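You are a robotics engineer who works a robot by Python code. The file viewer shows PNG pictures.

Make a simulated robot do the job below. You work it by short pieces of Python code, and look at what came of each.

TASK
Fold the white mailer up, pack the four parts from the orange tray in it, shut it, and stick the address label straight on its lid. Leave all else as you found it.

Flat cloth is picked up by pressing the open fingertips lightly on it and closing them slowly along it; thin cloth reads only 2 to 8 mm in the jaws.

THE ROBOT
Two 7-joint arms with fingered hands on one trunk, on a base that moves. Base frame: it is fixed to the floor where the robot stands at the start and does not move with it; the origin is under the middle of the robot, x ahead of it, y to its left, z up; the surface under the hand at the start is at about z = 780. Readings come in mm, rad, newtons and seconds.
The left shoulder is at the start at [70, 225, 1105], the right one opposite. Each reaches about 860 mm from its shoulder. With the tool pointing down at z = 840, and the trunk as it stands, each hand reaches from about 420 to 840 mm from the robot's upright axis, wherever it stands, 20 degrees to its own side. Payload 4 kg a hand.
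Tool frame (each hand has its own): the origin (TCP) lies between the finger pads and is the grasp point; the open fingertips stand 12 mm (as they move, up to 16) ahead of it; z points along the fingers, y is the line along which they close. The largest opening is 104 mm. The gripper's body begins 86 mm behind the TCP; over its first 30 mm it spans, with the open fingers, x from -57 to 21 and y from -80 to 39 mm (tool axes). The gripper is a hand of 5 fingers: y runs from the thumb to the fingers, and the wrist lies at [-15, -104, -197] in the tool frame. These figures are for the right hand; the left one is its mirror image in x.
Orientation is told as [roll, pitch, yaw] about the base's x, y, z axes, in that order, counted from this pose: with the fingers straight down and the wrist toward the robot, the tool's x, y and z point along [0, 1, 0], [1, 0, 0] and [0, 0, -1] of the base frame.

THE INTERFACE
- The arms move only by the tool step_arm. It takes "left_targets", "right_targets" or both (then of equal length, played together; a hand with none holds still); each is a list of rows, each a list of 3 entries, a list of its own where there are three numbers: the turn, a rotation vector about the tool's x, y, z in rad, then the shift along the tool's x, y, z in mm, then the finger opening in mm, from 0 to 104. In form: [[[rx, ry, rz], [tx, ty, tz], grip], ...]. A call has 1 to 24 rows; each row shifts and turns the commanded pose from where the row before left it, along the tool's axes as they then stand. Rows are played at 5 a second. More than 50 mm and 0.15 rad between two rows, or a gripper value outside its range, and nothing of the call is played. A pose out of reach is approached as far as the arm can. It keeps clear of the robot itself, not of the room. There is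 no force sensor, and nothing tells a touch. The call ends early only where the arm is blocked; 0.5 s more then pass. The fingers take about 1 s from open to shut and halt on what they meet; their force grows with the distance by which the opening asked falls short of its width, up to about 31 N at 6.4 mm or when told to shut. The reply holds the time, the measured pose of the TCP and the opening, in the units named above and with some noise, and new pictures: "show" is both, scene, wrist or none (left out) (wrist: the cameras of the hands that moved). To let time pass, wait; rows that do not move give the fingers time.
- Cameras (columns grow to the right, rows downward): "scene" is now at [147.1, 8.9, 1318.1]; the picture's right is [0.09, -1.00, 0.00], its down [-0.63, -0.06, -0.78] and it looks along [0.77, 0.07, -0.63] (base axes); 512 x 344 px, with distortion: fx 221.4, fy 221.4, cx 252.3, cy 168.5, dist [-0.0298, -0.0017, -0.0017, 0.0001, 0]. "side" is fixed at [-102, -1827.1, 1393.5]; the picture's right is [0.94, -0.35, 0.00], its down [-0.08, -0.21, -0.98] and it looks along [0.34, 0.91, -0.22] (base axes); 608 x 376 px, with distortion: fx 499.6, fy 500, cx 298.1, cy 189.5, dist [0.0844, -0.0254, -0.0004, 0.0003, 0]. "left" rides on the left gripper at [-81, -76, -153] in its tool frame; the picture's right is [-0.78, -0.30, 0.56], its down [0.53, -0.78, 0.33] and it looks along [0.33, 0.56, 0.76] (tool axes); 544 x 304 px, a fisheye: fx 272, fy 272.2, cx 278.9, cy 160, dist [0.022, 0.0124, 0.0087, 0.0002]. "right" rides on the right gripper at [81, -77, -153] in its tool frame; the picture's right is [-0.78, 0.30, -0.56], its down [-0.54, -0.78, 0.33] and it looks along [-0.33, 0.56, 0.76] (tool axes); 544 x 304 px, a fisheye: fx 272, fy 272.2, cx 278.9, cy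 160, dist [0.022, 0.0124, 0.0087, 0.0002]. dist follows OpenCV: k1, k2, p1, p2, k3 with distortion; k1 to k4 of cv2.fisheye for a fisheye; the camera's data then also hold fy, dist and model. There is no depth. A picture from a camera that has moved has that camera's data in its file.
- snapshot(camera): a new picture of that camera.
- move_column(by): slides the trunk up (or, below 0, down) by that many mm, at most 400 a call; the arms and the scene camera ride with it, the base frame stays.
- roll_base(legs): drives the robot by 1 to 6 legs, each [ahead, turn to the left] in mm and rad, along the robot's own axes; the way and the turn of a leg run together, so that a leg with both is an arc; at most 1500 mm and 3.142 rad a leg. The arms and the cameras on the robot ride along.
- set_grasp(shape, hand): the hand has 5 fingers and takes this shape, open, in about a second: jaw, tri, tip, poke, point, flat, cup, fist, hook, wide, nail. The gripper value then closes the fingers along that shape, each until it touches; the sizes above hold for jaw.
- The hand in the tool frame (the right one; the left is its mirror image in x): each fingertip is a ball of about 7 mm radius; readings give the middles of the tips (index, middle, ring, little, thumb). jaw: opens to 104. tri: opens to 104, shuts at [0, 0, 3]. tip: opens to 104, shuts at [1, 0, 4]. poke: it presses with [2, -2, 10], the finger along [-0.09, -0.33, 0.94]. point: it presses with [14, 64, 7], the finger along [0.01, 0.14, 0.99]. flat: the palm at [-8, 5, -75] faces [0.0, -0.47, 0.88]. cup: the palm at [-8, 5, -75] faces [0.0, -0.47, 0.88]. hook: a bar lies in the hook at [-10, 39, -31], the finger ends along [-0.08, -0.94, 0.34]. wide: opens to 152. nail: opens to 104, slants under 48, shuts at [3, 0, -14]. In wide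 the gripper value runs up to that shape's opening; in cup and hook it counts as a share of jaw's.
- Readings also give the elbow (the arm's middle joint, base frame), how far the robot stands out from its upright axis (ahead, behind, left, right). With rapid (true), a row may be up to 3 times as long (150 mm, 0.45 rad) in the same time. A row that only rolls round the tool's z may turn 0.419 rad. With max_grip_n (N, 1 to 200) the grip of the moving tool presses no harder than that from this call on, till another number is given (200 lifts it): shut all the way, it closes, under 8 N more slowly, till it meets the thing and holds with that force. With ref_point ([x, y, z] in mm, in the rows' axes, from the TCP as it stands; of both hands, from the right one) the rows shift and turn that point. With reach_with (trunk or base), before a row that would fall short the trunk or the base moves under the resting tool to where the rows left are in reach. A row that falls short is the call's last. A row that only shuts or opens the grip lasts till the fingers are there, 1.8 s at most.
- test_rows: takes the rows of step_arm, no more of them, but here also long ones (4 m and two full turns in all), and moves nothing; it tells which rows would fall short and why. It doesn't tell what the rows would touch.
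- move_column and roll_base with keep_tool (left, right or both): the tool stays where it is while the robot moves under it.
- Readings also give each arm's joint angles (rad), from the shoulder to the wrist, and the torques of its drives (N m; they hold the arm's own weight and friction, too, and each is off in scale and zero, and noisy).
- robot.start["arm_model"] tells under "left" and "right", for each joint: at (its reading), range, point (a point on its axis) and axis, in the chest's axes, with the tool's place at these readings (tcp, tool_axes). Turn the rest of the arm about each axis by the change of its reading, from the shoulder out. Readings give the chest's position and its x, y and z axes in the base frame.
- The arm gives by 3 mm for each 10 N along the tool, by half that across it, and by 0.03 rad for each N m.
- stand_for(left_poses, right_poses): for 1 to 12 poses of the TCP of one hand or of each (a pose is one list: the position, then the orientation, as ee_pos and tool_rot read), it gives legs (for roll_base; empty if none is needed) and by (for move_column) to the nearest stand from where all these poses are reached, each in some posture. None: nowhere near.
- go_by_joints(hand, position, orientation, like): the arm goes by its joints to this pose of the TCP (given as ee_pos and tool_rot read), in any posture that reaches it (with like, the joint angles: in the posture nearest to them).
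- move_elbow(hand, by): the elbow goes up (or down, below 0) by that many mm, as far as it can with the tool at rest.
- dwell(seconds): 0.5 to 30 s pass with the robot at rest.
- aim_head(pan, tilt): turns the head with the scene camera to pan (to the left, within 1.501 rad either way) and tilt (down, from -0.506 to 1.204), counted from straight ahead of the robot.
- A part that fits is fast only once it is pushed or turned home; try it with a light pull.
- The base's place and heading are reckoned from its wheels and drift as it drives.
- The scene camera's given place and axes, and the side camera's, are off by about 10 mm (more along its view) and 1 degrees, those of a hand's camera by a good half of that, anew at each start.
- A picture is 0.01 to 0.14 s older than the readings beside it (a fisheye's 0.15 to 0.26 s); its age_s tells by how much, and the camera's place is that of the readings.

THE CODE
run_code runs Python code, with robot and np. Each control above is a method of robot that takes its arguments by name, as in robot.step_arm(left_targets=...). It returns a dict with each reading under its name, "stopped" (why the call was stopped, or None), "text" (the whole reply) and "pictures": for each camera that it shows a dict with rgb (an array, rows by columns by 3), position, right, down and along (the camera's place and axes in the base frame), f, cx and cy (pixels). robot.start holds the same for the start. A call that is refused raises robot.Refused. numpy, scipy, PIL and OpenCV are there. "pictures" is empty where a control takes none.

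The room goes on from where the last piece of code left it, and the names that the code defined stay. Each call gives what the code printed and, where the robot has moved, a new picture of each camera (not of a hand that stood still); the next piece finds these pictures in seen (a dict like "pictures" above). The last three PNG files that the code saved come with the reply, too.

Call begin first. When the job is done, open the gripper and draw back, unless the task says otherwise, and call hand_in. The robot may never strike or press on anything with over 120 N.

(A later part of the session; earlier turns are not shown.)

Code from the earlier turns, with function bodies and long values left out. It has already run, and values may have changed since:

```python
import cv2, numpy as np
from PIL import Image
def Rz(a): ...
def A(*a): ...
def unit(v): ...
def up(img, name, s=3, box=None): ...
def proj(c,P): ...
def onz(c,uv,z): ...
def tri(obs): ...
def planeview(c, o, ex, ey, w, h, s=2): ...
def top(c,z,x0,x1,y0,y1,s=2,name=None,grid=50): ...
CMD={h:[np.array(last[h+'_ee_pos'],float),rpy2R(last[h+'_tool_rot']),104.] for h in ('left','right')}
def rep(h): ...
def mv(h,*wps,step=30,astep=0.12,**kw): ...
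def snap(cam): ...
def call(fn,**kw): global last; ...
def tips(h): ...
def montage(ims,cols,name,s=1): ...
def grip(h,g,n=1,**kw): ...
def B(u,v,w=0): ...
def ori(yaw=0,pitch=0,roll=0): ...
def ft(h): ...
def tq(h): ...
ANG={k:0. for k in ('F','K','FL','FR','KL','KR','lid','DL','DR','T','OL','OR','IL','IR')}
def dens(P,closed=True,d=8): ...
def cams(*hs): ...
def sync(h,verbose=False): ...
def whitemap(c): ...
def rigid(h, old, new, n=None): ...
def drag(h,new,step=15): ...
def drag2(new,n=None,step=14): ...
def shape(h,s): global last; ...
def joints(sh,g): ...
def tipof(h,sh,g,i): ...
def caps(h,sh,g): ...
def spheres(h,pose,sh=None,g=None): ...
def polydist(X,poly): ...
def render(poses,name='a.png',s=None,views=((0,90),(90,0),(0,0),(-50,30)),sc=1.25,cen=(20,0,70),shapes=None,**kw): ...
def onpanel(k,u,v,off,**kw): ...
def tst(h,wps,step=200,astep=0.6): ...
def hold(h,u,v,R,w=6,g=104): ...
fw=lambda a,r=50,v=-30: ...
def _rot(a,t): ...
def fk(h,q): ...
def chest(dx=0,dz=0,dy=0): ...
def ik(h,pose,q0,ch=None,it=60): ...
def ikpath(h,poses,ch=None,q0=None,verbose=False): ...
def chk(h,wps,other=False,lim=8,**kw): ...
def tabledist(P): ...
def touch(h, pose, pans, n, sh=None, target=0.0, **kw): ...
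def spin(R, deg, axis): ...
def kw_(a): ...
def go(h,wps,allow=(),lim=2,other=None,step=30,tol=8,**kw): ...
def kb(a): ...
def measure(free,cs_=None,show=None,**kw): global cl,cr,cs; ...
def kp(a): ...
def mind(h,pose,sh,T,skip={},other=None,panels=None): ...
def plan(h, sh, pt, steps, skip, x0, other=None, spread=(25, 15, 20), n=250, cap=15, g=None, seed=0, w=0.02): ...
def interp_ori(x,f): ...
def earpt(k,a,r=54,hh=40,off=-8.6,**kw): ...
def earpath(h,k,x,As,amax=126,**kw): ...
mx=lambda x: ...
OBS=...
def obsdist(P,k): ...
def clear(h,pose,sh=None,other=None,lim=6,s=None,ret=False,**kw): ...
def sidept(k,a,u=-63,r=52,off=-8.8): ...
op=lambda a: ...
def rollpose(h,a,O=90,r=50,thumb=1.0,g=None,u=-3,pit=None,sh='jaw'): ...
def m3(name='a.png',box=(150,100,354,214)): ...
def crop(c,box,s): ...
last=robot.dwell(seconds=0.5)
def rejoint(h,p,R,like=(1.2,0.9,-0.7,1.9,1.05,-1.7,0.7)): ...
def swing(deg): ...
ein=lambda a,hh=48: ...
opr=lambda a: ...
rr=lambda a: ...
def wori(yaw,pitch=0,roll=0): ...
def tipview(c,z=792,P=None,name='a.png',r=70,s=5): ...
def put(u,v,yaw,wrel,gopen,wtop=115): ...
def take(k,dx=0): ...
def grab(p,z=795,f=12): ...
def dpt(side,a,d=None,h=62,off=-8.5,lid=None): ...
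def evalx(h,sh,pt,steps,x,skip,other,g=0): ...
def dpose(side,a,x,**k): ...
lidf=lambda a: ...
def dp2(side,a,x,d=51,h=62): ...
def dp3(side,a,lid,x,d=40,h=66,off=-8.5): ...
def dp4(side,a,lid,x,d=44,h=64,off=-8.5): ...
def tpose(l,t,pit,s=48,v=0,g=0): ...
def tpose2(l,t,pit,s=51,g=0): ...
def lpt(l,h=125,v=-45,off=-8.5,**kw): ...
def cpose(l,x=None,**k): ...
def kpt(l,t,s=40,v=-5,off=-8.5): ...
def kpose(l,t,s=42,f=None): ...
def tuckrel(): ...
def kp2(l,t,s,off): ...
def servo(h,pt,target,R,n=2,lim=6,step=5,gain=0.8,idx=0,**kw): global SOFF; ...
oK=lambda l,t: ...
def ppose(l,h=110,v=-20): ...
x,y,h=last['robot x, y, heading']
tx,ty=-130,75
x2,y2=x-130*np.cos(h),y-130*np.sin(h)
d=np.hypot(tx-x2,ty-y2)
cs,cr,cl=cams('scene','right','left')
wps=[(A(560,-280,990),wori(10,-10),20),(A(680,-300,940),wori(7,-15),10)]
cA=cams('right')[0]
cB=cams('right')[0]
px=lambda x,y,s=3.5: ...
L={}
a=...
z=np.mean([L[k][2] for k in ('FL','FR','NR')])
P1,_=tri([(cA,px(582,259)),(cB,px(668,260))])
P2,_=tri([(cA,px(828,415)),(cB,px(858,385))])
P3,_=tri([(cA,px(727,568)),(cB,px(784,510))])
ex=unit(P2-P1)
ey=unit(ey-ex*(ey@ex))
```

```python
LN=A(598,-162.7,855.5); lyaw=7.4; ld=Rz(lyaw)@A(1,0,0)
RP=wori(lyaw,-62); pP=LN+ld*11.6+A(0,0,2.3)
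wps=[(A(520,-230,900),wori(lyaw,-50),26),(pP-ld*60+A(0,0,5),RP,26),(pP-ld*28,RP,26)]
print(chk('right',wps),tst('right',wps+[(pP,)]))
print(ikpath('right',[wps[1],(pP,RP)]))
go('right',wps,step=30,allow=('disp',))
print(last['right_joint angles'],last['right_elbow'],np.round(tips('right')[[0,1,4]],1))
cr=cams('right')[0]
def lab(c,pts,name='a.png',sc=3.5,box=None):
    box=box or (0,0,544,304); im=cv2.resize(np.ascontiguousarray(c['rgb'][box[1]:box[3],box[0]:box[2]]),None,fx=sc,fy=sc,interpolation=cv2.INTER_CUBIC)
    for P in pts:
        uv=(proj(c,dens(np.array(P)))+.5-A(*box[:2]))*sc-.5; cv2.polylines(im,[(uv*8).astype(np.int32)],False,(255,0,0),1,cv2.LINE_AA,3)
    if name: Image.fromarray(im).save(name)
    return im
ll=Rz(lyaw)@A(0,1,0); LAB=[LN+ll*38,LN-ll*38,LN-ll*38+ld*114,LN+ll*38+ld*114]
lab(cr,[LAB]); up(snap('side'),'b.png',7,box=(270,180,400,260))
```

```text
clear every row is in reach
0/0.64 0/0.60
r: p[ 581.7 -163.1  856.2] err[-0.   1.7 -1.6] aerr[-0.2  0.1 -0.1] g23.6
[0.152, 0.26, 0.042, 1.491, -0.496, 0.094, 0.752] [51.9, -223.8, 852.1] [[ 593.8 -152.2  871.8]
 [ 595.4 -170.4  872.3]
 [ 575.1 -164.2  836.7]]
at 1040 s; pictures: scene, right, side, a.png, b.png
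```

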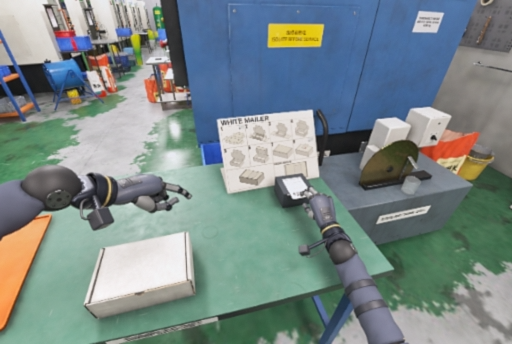

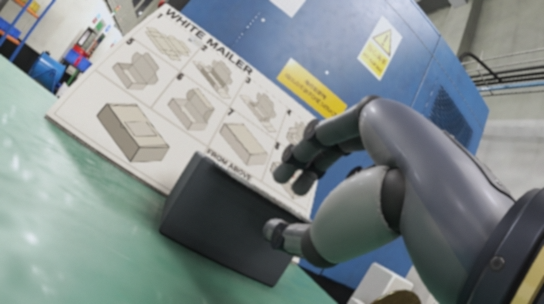

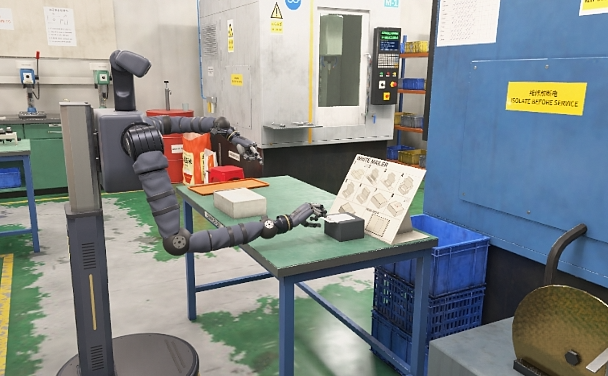

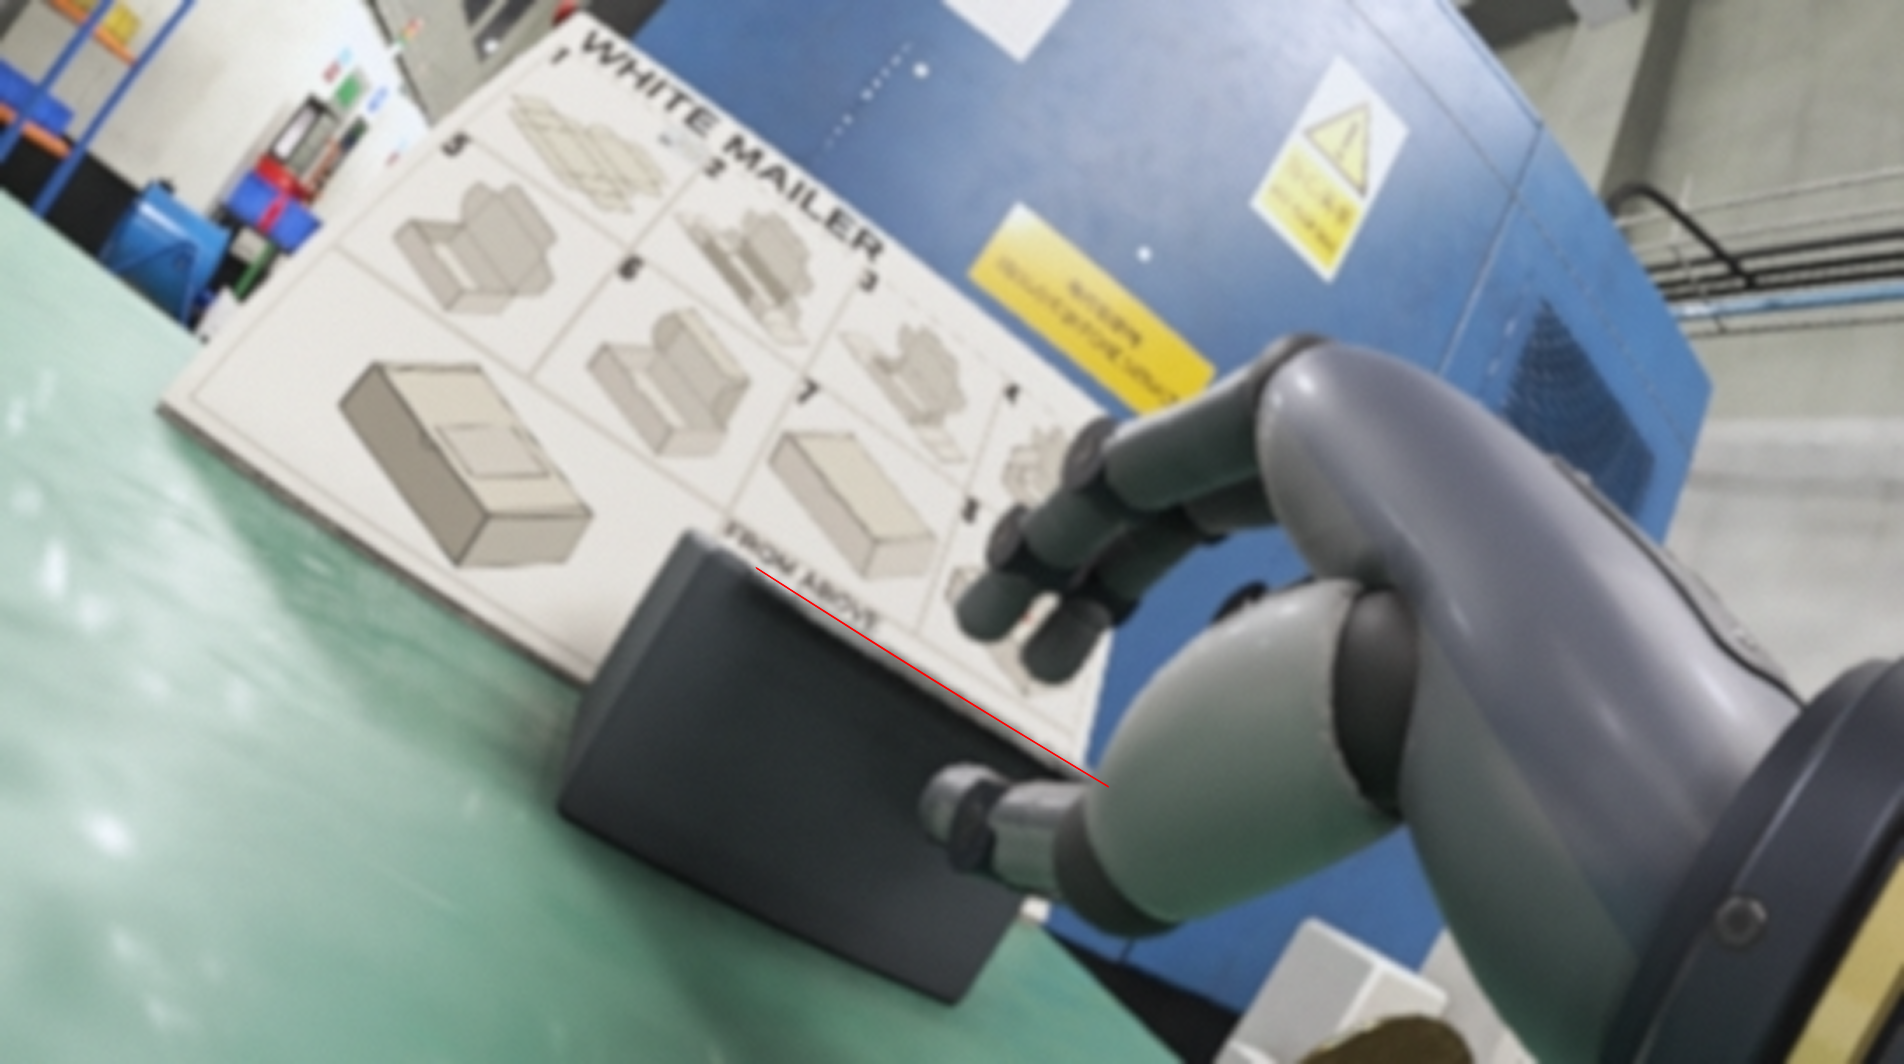

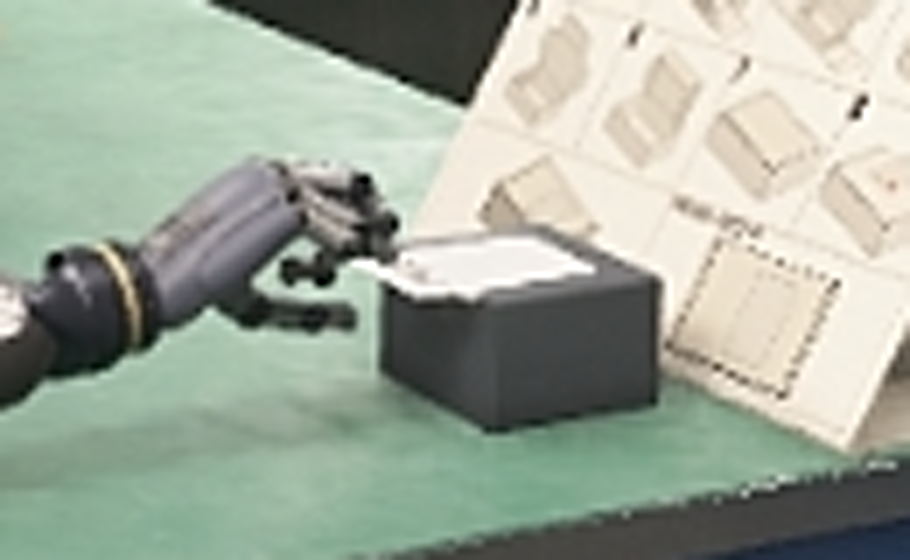

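```python
mv('right',(pP+A(0,-1,1),RP,26),step=7); print(np.round(tips('right')[[0,1,4]],1),((tips('right')[[0,1,4]]-LN)@ld).round(1),last['right_elbow'])
mv('right',(None,None,0,5),max_grip_n=6)
robot.dwell(seconds=0.6); grip('right',0,1); print(rep('right'),np.round(tips('right')[[0,1,4]],1),((tips('right')[[0,1,4]]-LN)@ld).round(1),ft('right')[[0,1,4]].ravel())
cr=cams('right')[0]
lab(cr,[LAB],box=(140,90,400,260),sc=6); up(snap('side'),'b.png',7,box=(270,180,400,260))
```

```text
r: p[ 609.3 -162.8  858.4] err[-0.2 -0.6 -0.4] aerr[-0.1  0.1 -0.1] g23.6
[[ 621.4 -151.9  874. ]
 [ 623.  -170.1  874.5]
 [ 602.7 -163.9  838.9]] [24.6 23.9  4.5] [79.3, -217.5, 857.5]
r: p[ 608.8 -162.8  858.8] err[-0.7 -0.6  0. ] aerr[-0.1  0.1 -0.1] g5.4
r: p[ 608.6 -161.2  858.5] err[-0.9  1.  -0.3] aerr[-0.1 -0.  -0. ] g4.1 [[ 613.8 -152.7  864.1]
 [ 615.8 -170.   864.6]
 [ 606.9 -161.6  851. ]] [17.  16.8  9. ] [ 7.7  7.9  2.9 -9.7  8.2  2.5 -0.2 -7.4  2. ]
at 1046 s; pictures: scene, right, side, a.png, b.png
```

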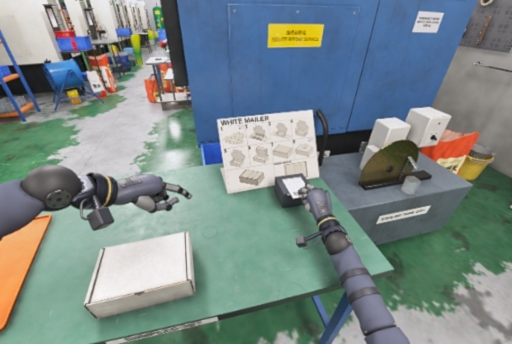

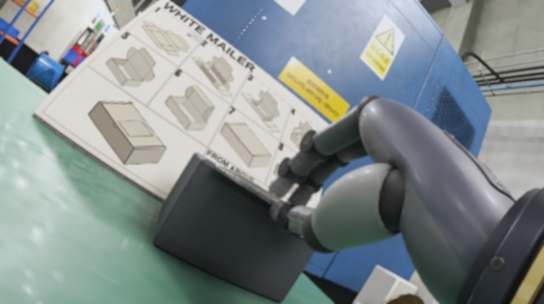

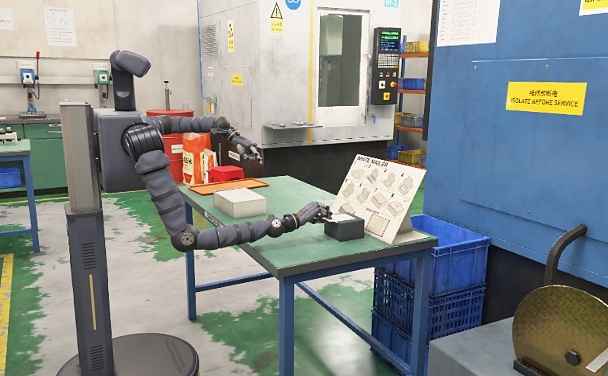

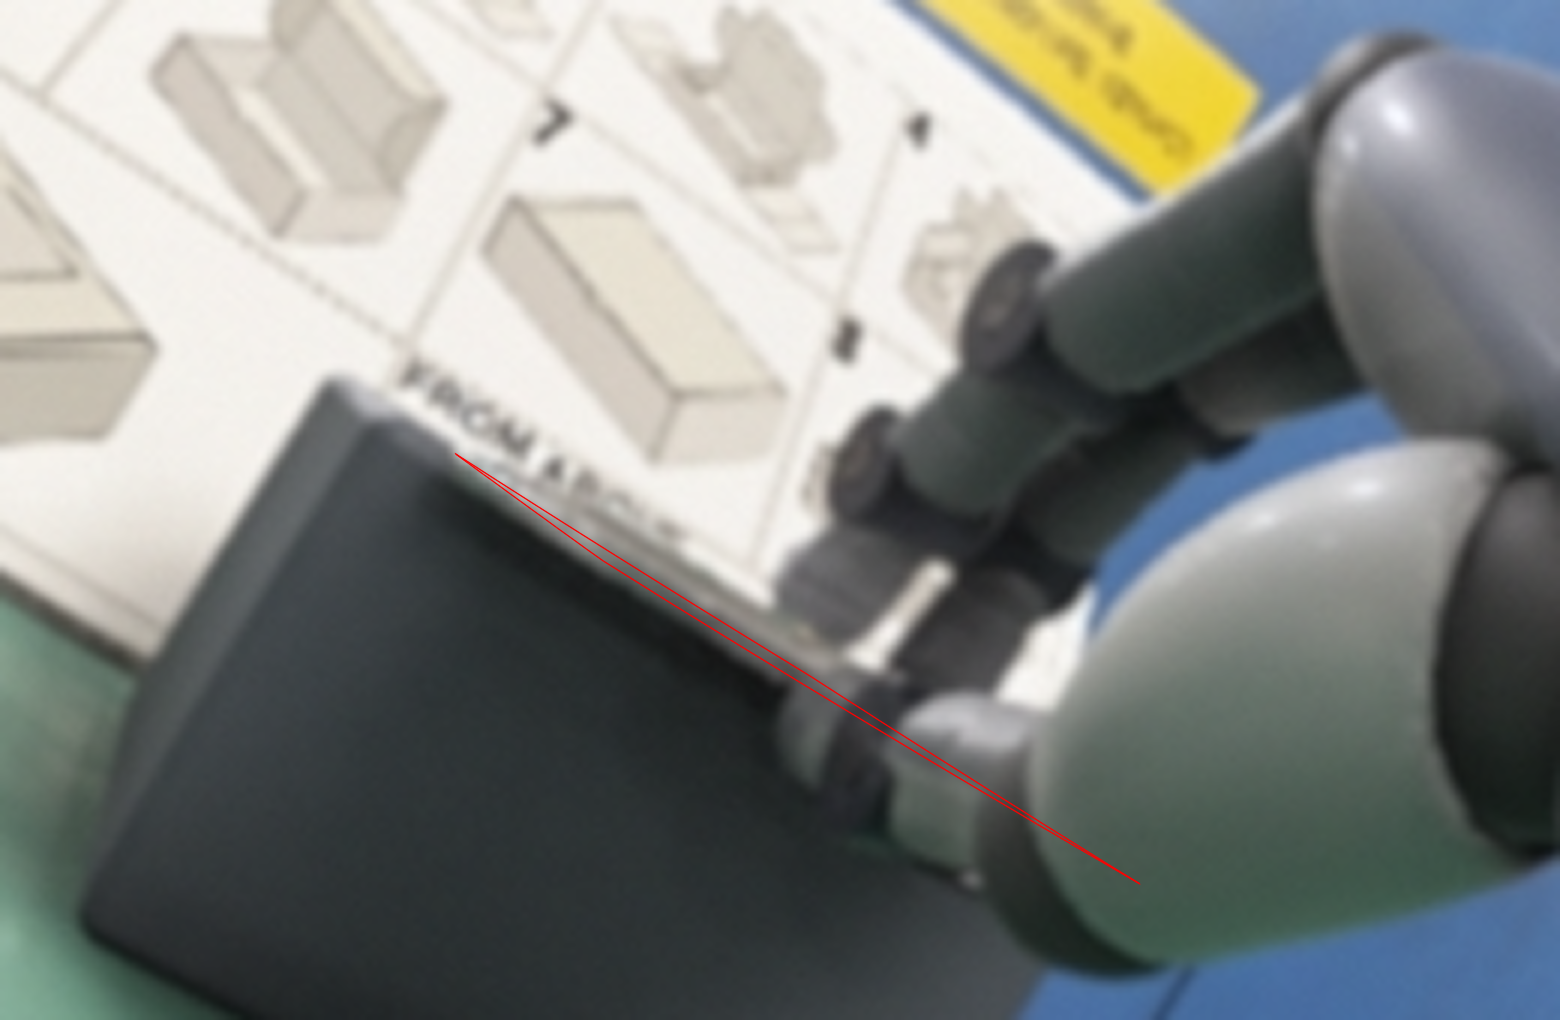

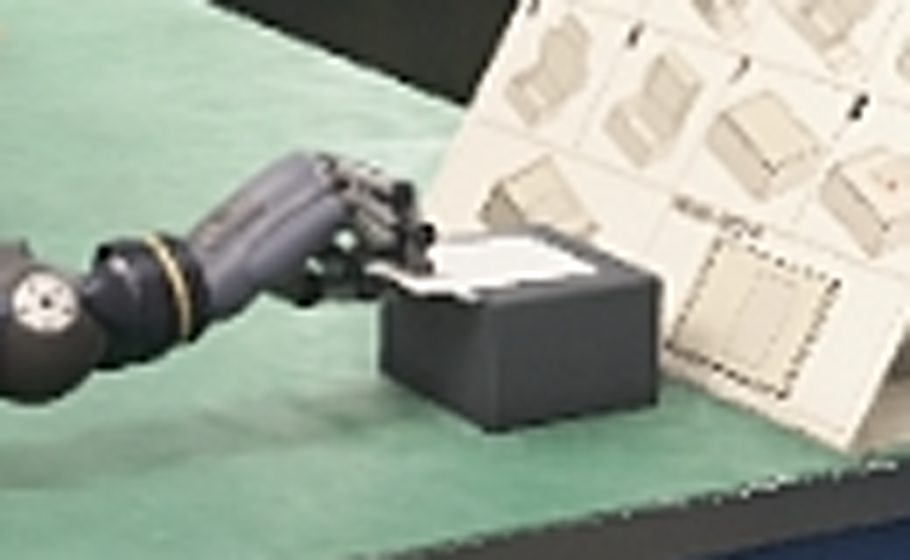

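```python
call('aim_head',pan=-0.35,tilt=0.6)
p=CMD['right'][0].copy()
mv('right',(p+A(0,0,12)+ld*1.0,),step=3,max_grip_n=10); print(ft('right')[[0,1,4]].ravel(),tq('right'))
cs,cr,cl=cams('scene','right','left')
def views(name='a.png',bs=(270,170,400,260),br=(140,70,420,270),bc=None,bl=None):
    ims=[cv2.resize(np.ascontiguousarray(c['rgb'][b[1]:b[3],b[0]:b[2]]),(960,660),interpolation=cv2.INTER_CUBIC) for c,b in ((snap('side'),bs),(cr,br),(cs,bc),(cl,bl))]
    montage(ims,2,name)
def around(c,P,w=64):
    u,v=proj(c,P)[0]; h=w*11//16; H,W=c['rgb'].shape[:2]; u=int(np.clip(u,w,W-w)); v=int(np.clip(v,h,H-h)); return (u-w,v-h,u+w,v+h)
Pm=LN+ld*50; views(bc=around(cs,Pm,48),bl=around(cl,Pm,64))
```

```text
r: p[ 608.7 -162.   871.2] err[-1.8  0.1  0.4] aerr[-0.1 -0.  -0. ] g3.3
[ 8.5  6.9  3.2 -9.   6.7  2.7  0.4 -5.2  2.4] [11.85  5.03  2.15  8.15  0.1   0.72  0.11]
at 1049 s; pictures: scene, right, side, a.png
```

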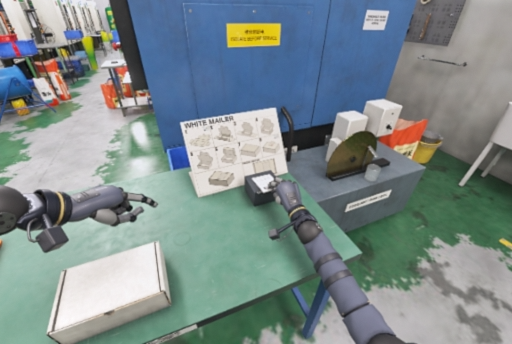

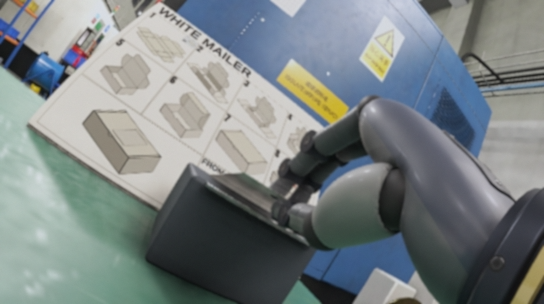

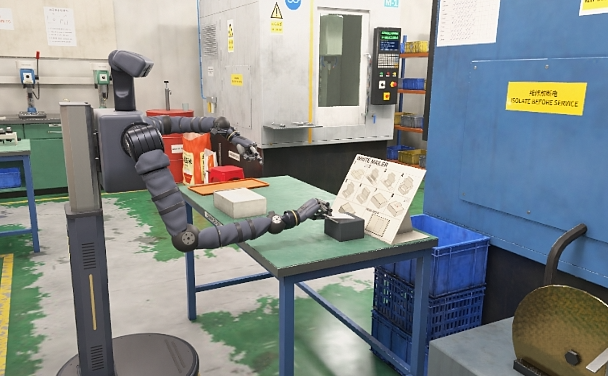

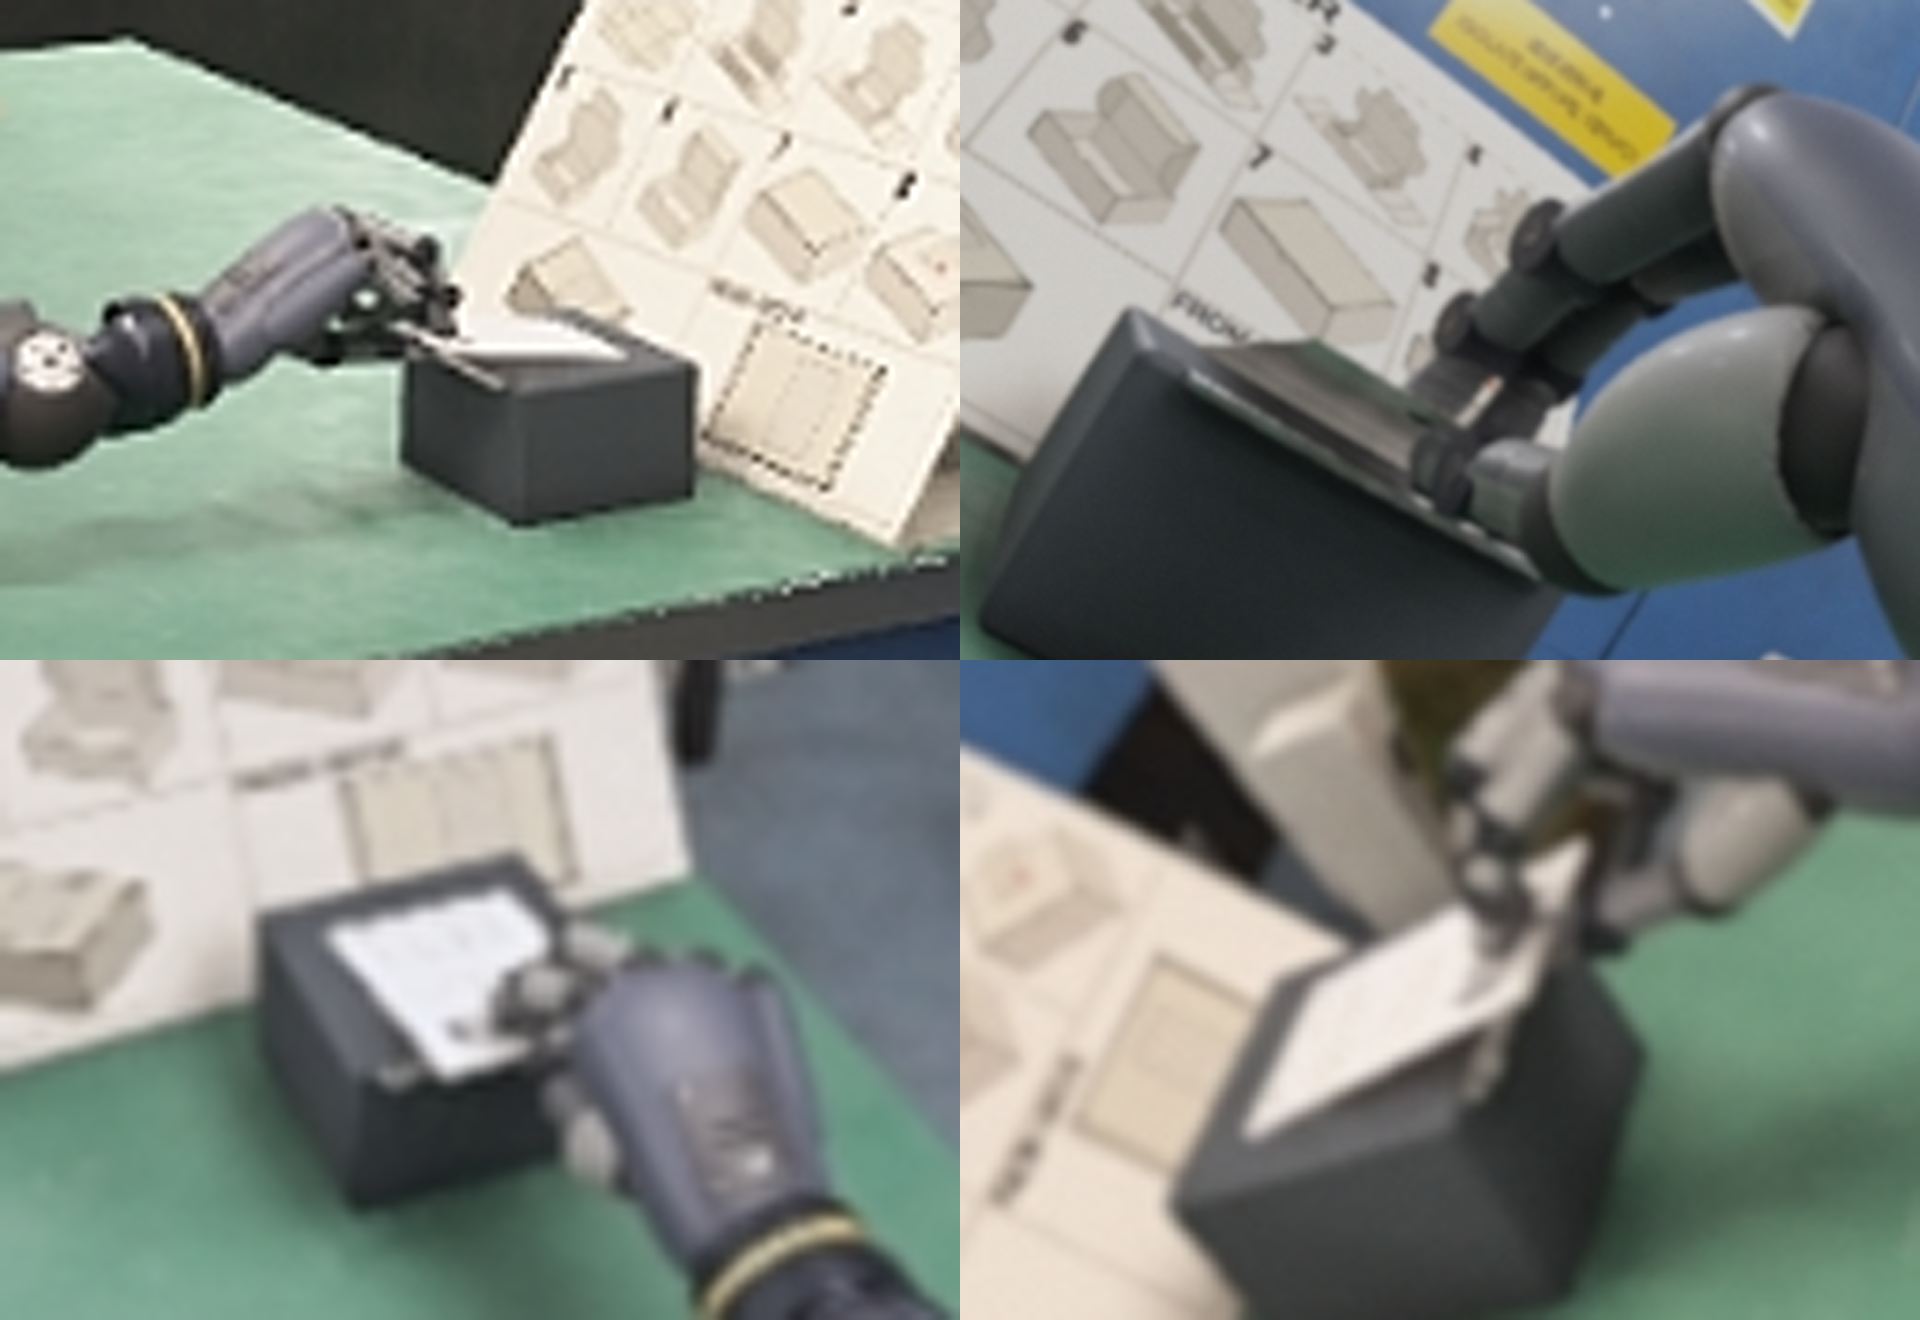

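```python
import inspect
p,R,g=CMD['right']
w=[(p+A(-2,0,20),R,0)]
print(chk('right',w),tst('right',w))
mv('right',*w,step=5)
cs,cr,cl=cams('scene','right','left')
print(rep('right'))
P=A(650,-156,870)
views('a.png',around(snap('side'),P,50),around(cr,P,150),around(cs,P,60),around(cl,P,120))
```

```text
disp:t3/9.4 every row is in reach
r: p[ 607.8 -161.9  889.8] err[-0.7  0.2 -1. ] aerr[-0.1  0.1 -0.3] g1.8
r: p[ 607.8 -161.9  889.8] err[-0.7  0.2 -1. ] aerr[-0.1  0.1 -0.3] g1.8
at 1051 s; pictures: scene, right, side, a.png
```

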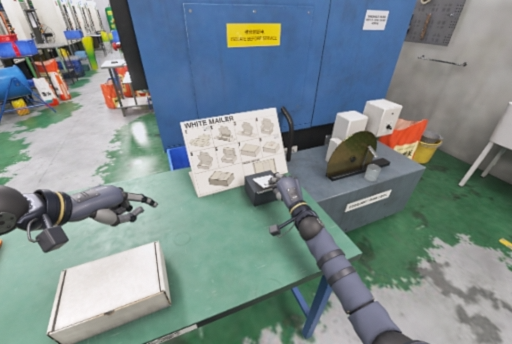

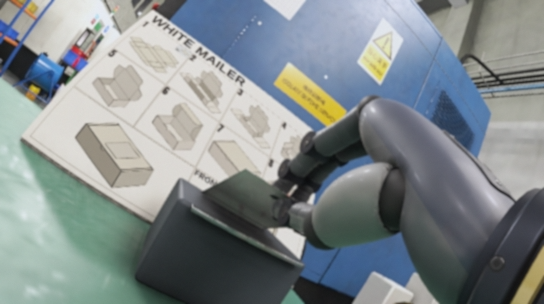

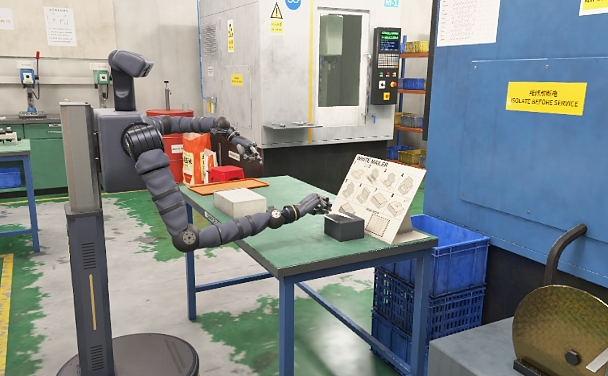

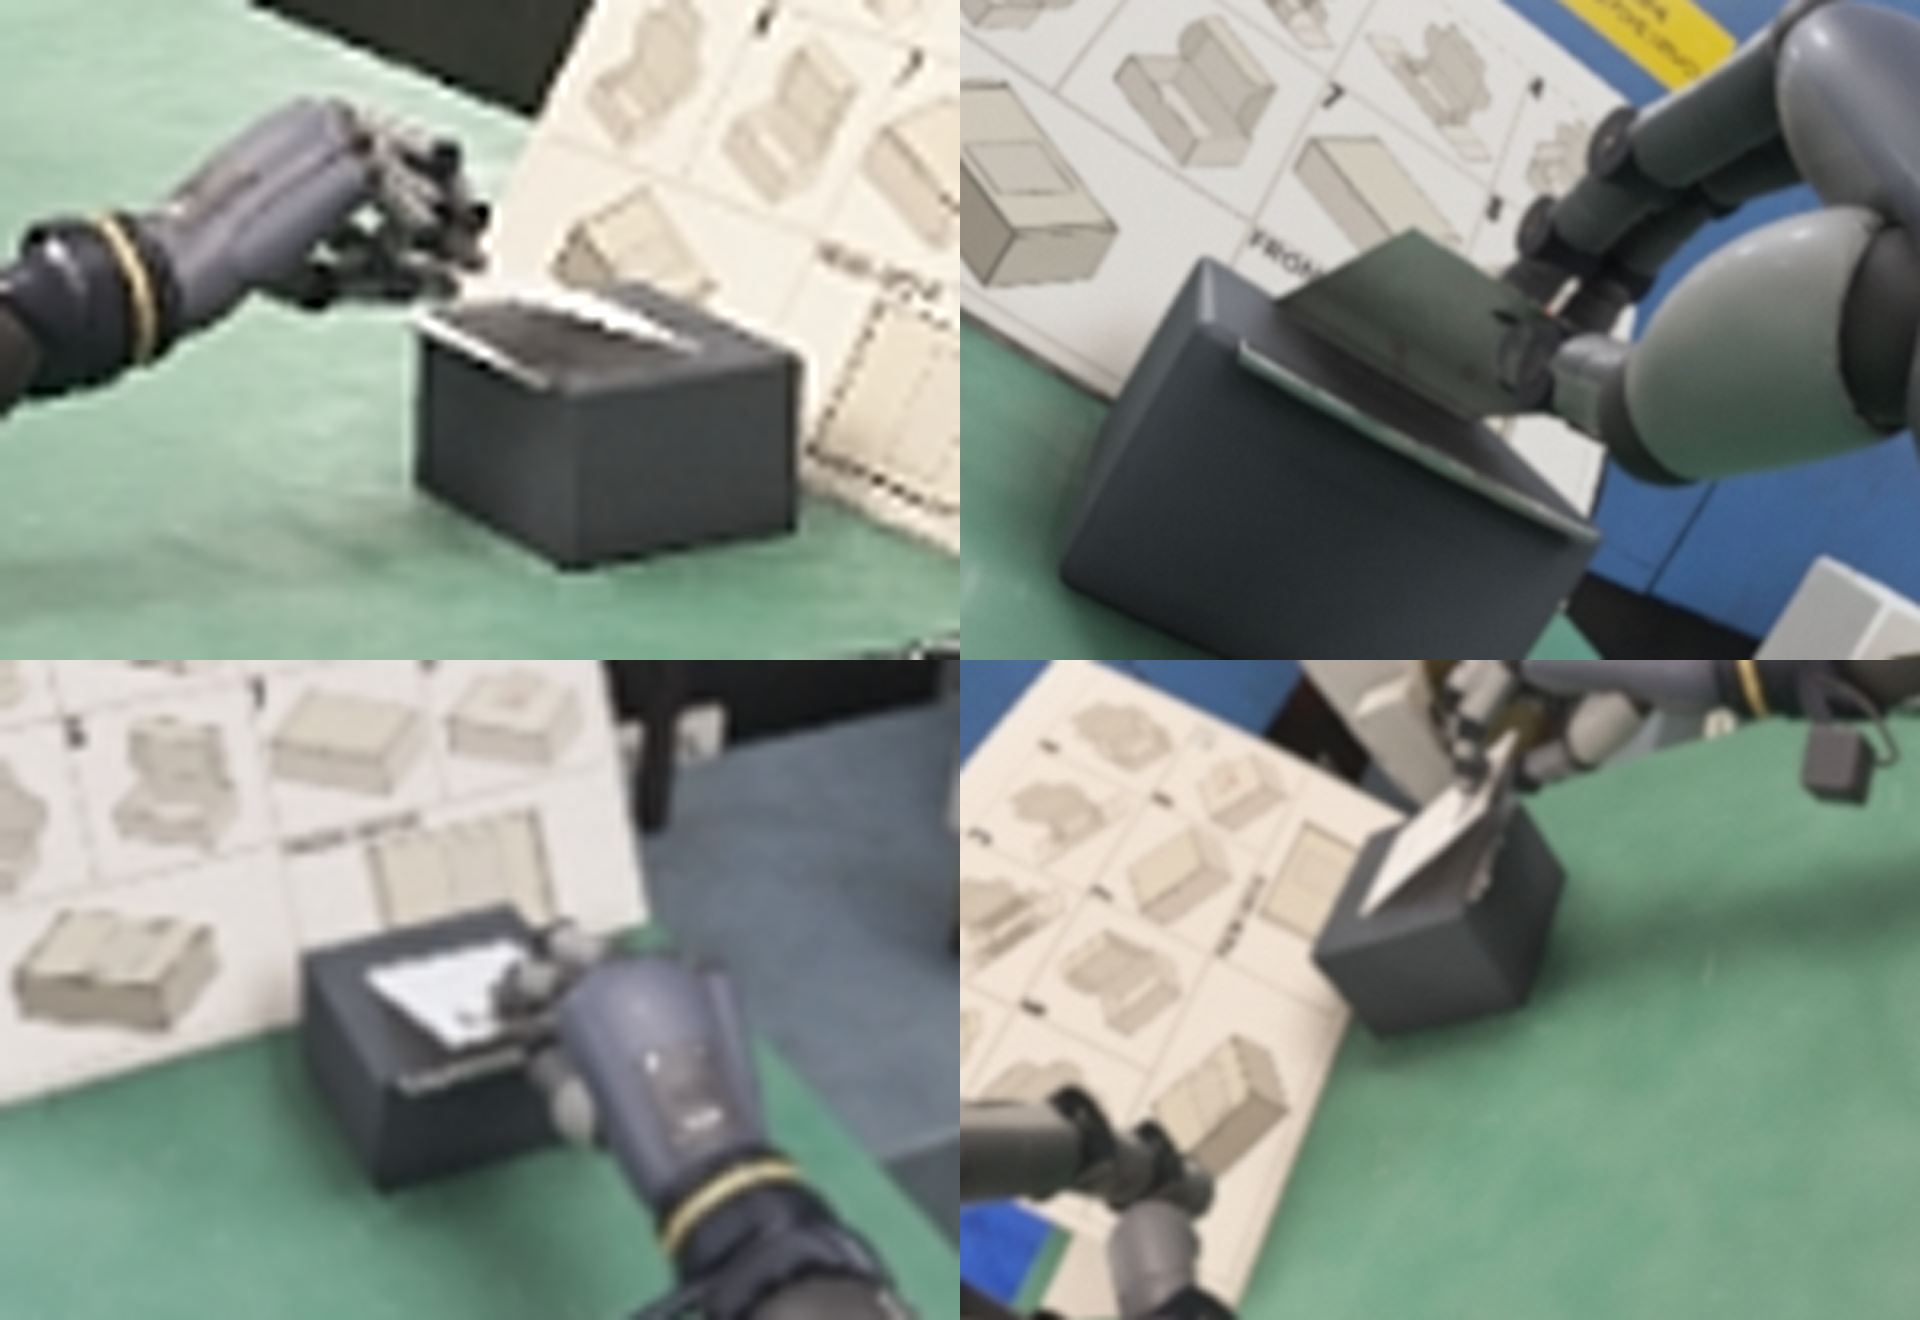

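```python
p,R,g=CMD['right']
w=[(p+A(0,0,30),R,0)]
print(chk('right',w),tst('right',w))
mv('right',*w,step=5)
cs,cr,cl=cams('scene','right','left')
P=A(650,-156,885)
views('a.png',around(snap('side'),P,50),around(cr,P,150),around(cs,P,60),around(cl,P,120))
```

```text
clear every row is in reach
r: p[ 607.1 -162.4  920.5] err[-1.4 -0.3 -0.3] aerr[-0.1  0.1 -0.3] g1.5
at 1053 s; pictures: scene, right, side, a.png
```

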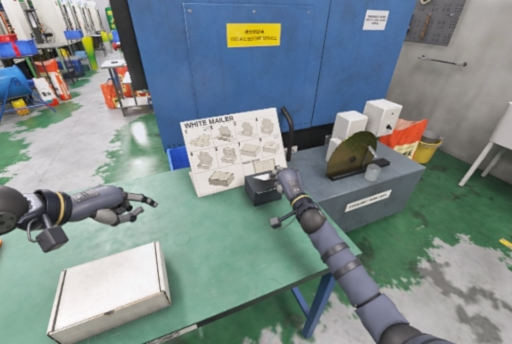

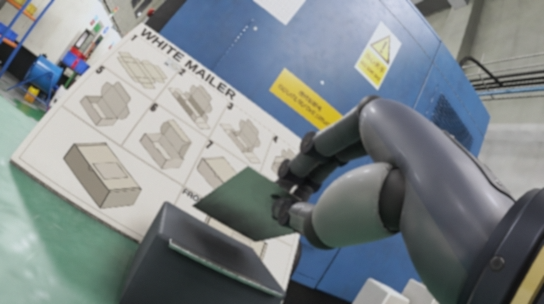

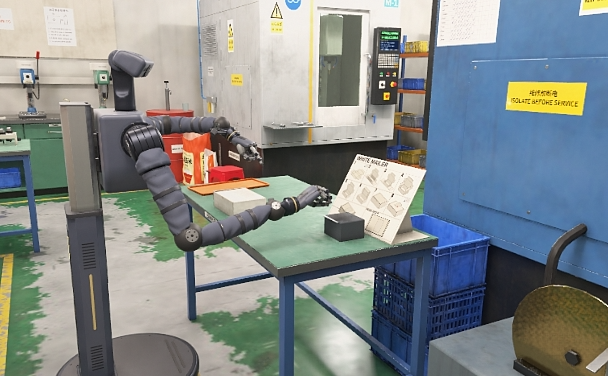

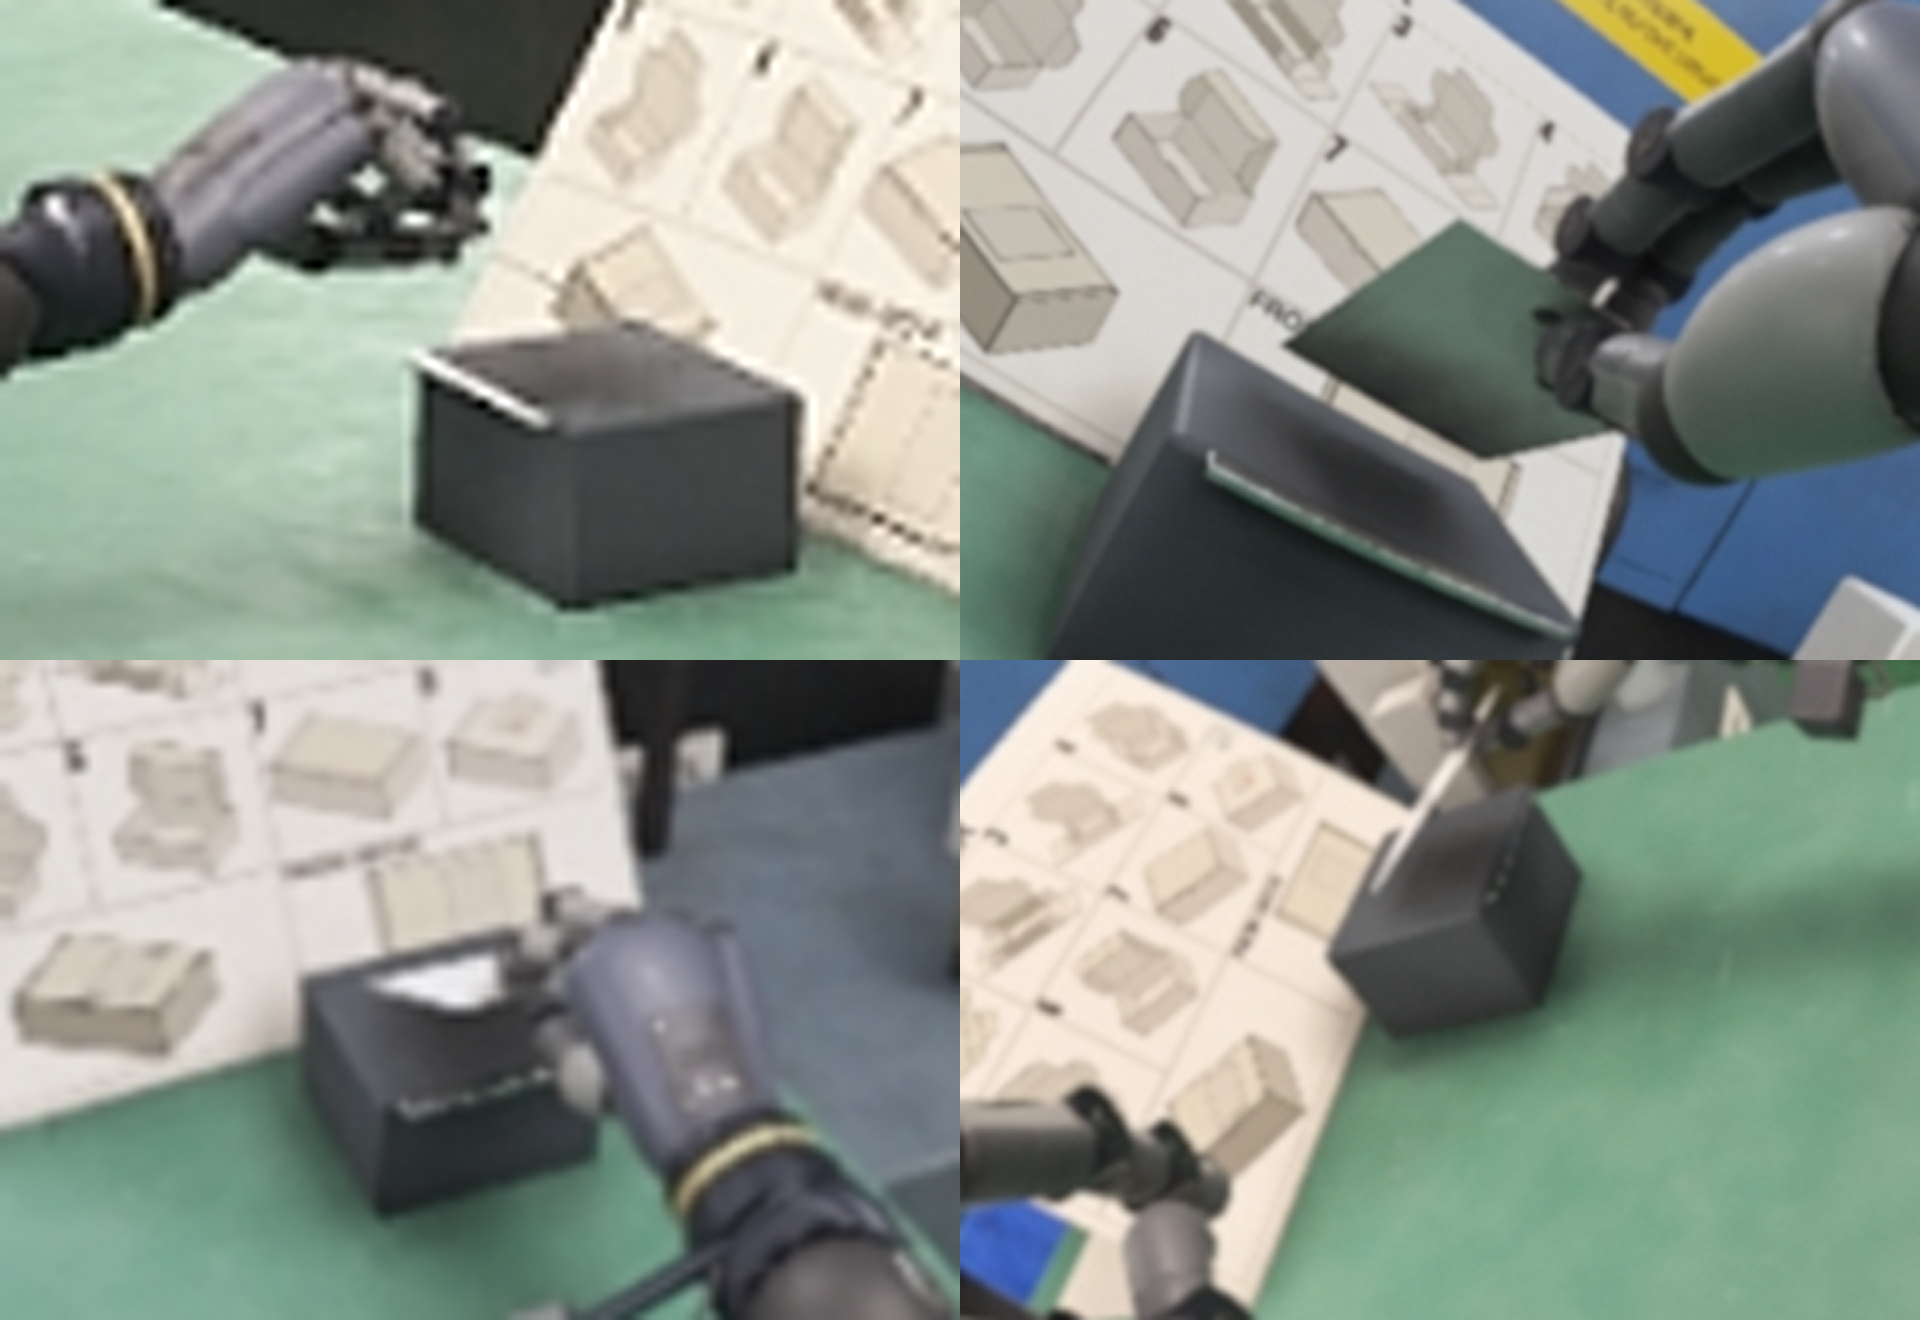

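```python
p,R,g=CMD['right']
w=[(p+A(0,0,30),R,0),(p+A(-40,0,50),wori(7.4,-66),0)]
print(chk('right',w),tst('right',w))
mv('right',*w,step=8,astep=0.04)
cs,cr,cl=cams('scene','right','left')
P=A(620,-156,945)
print(last['right_joint angles'],last.get('right_elbow'))
views('a.png',around(snap('side'),P,50),around(cr,P,150),around(cs,P,60),around(cl,P,120))
```

```text
clear every row is in reach
r: p[ 569.5 -162.   970.6] err[ 1.   0.1 -0.2] aerr[ 0.   0.3 -0. ] g1.5
[0.162, 0.436, -0.047, 1.782, -0.435, -0.169, 0.864] [60.5, -271.1, 871.0]
at 1056 s; pictures: scene, right, side, a.png
```

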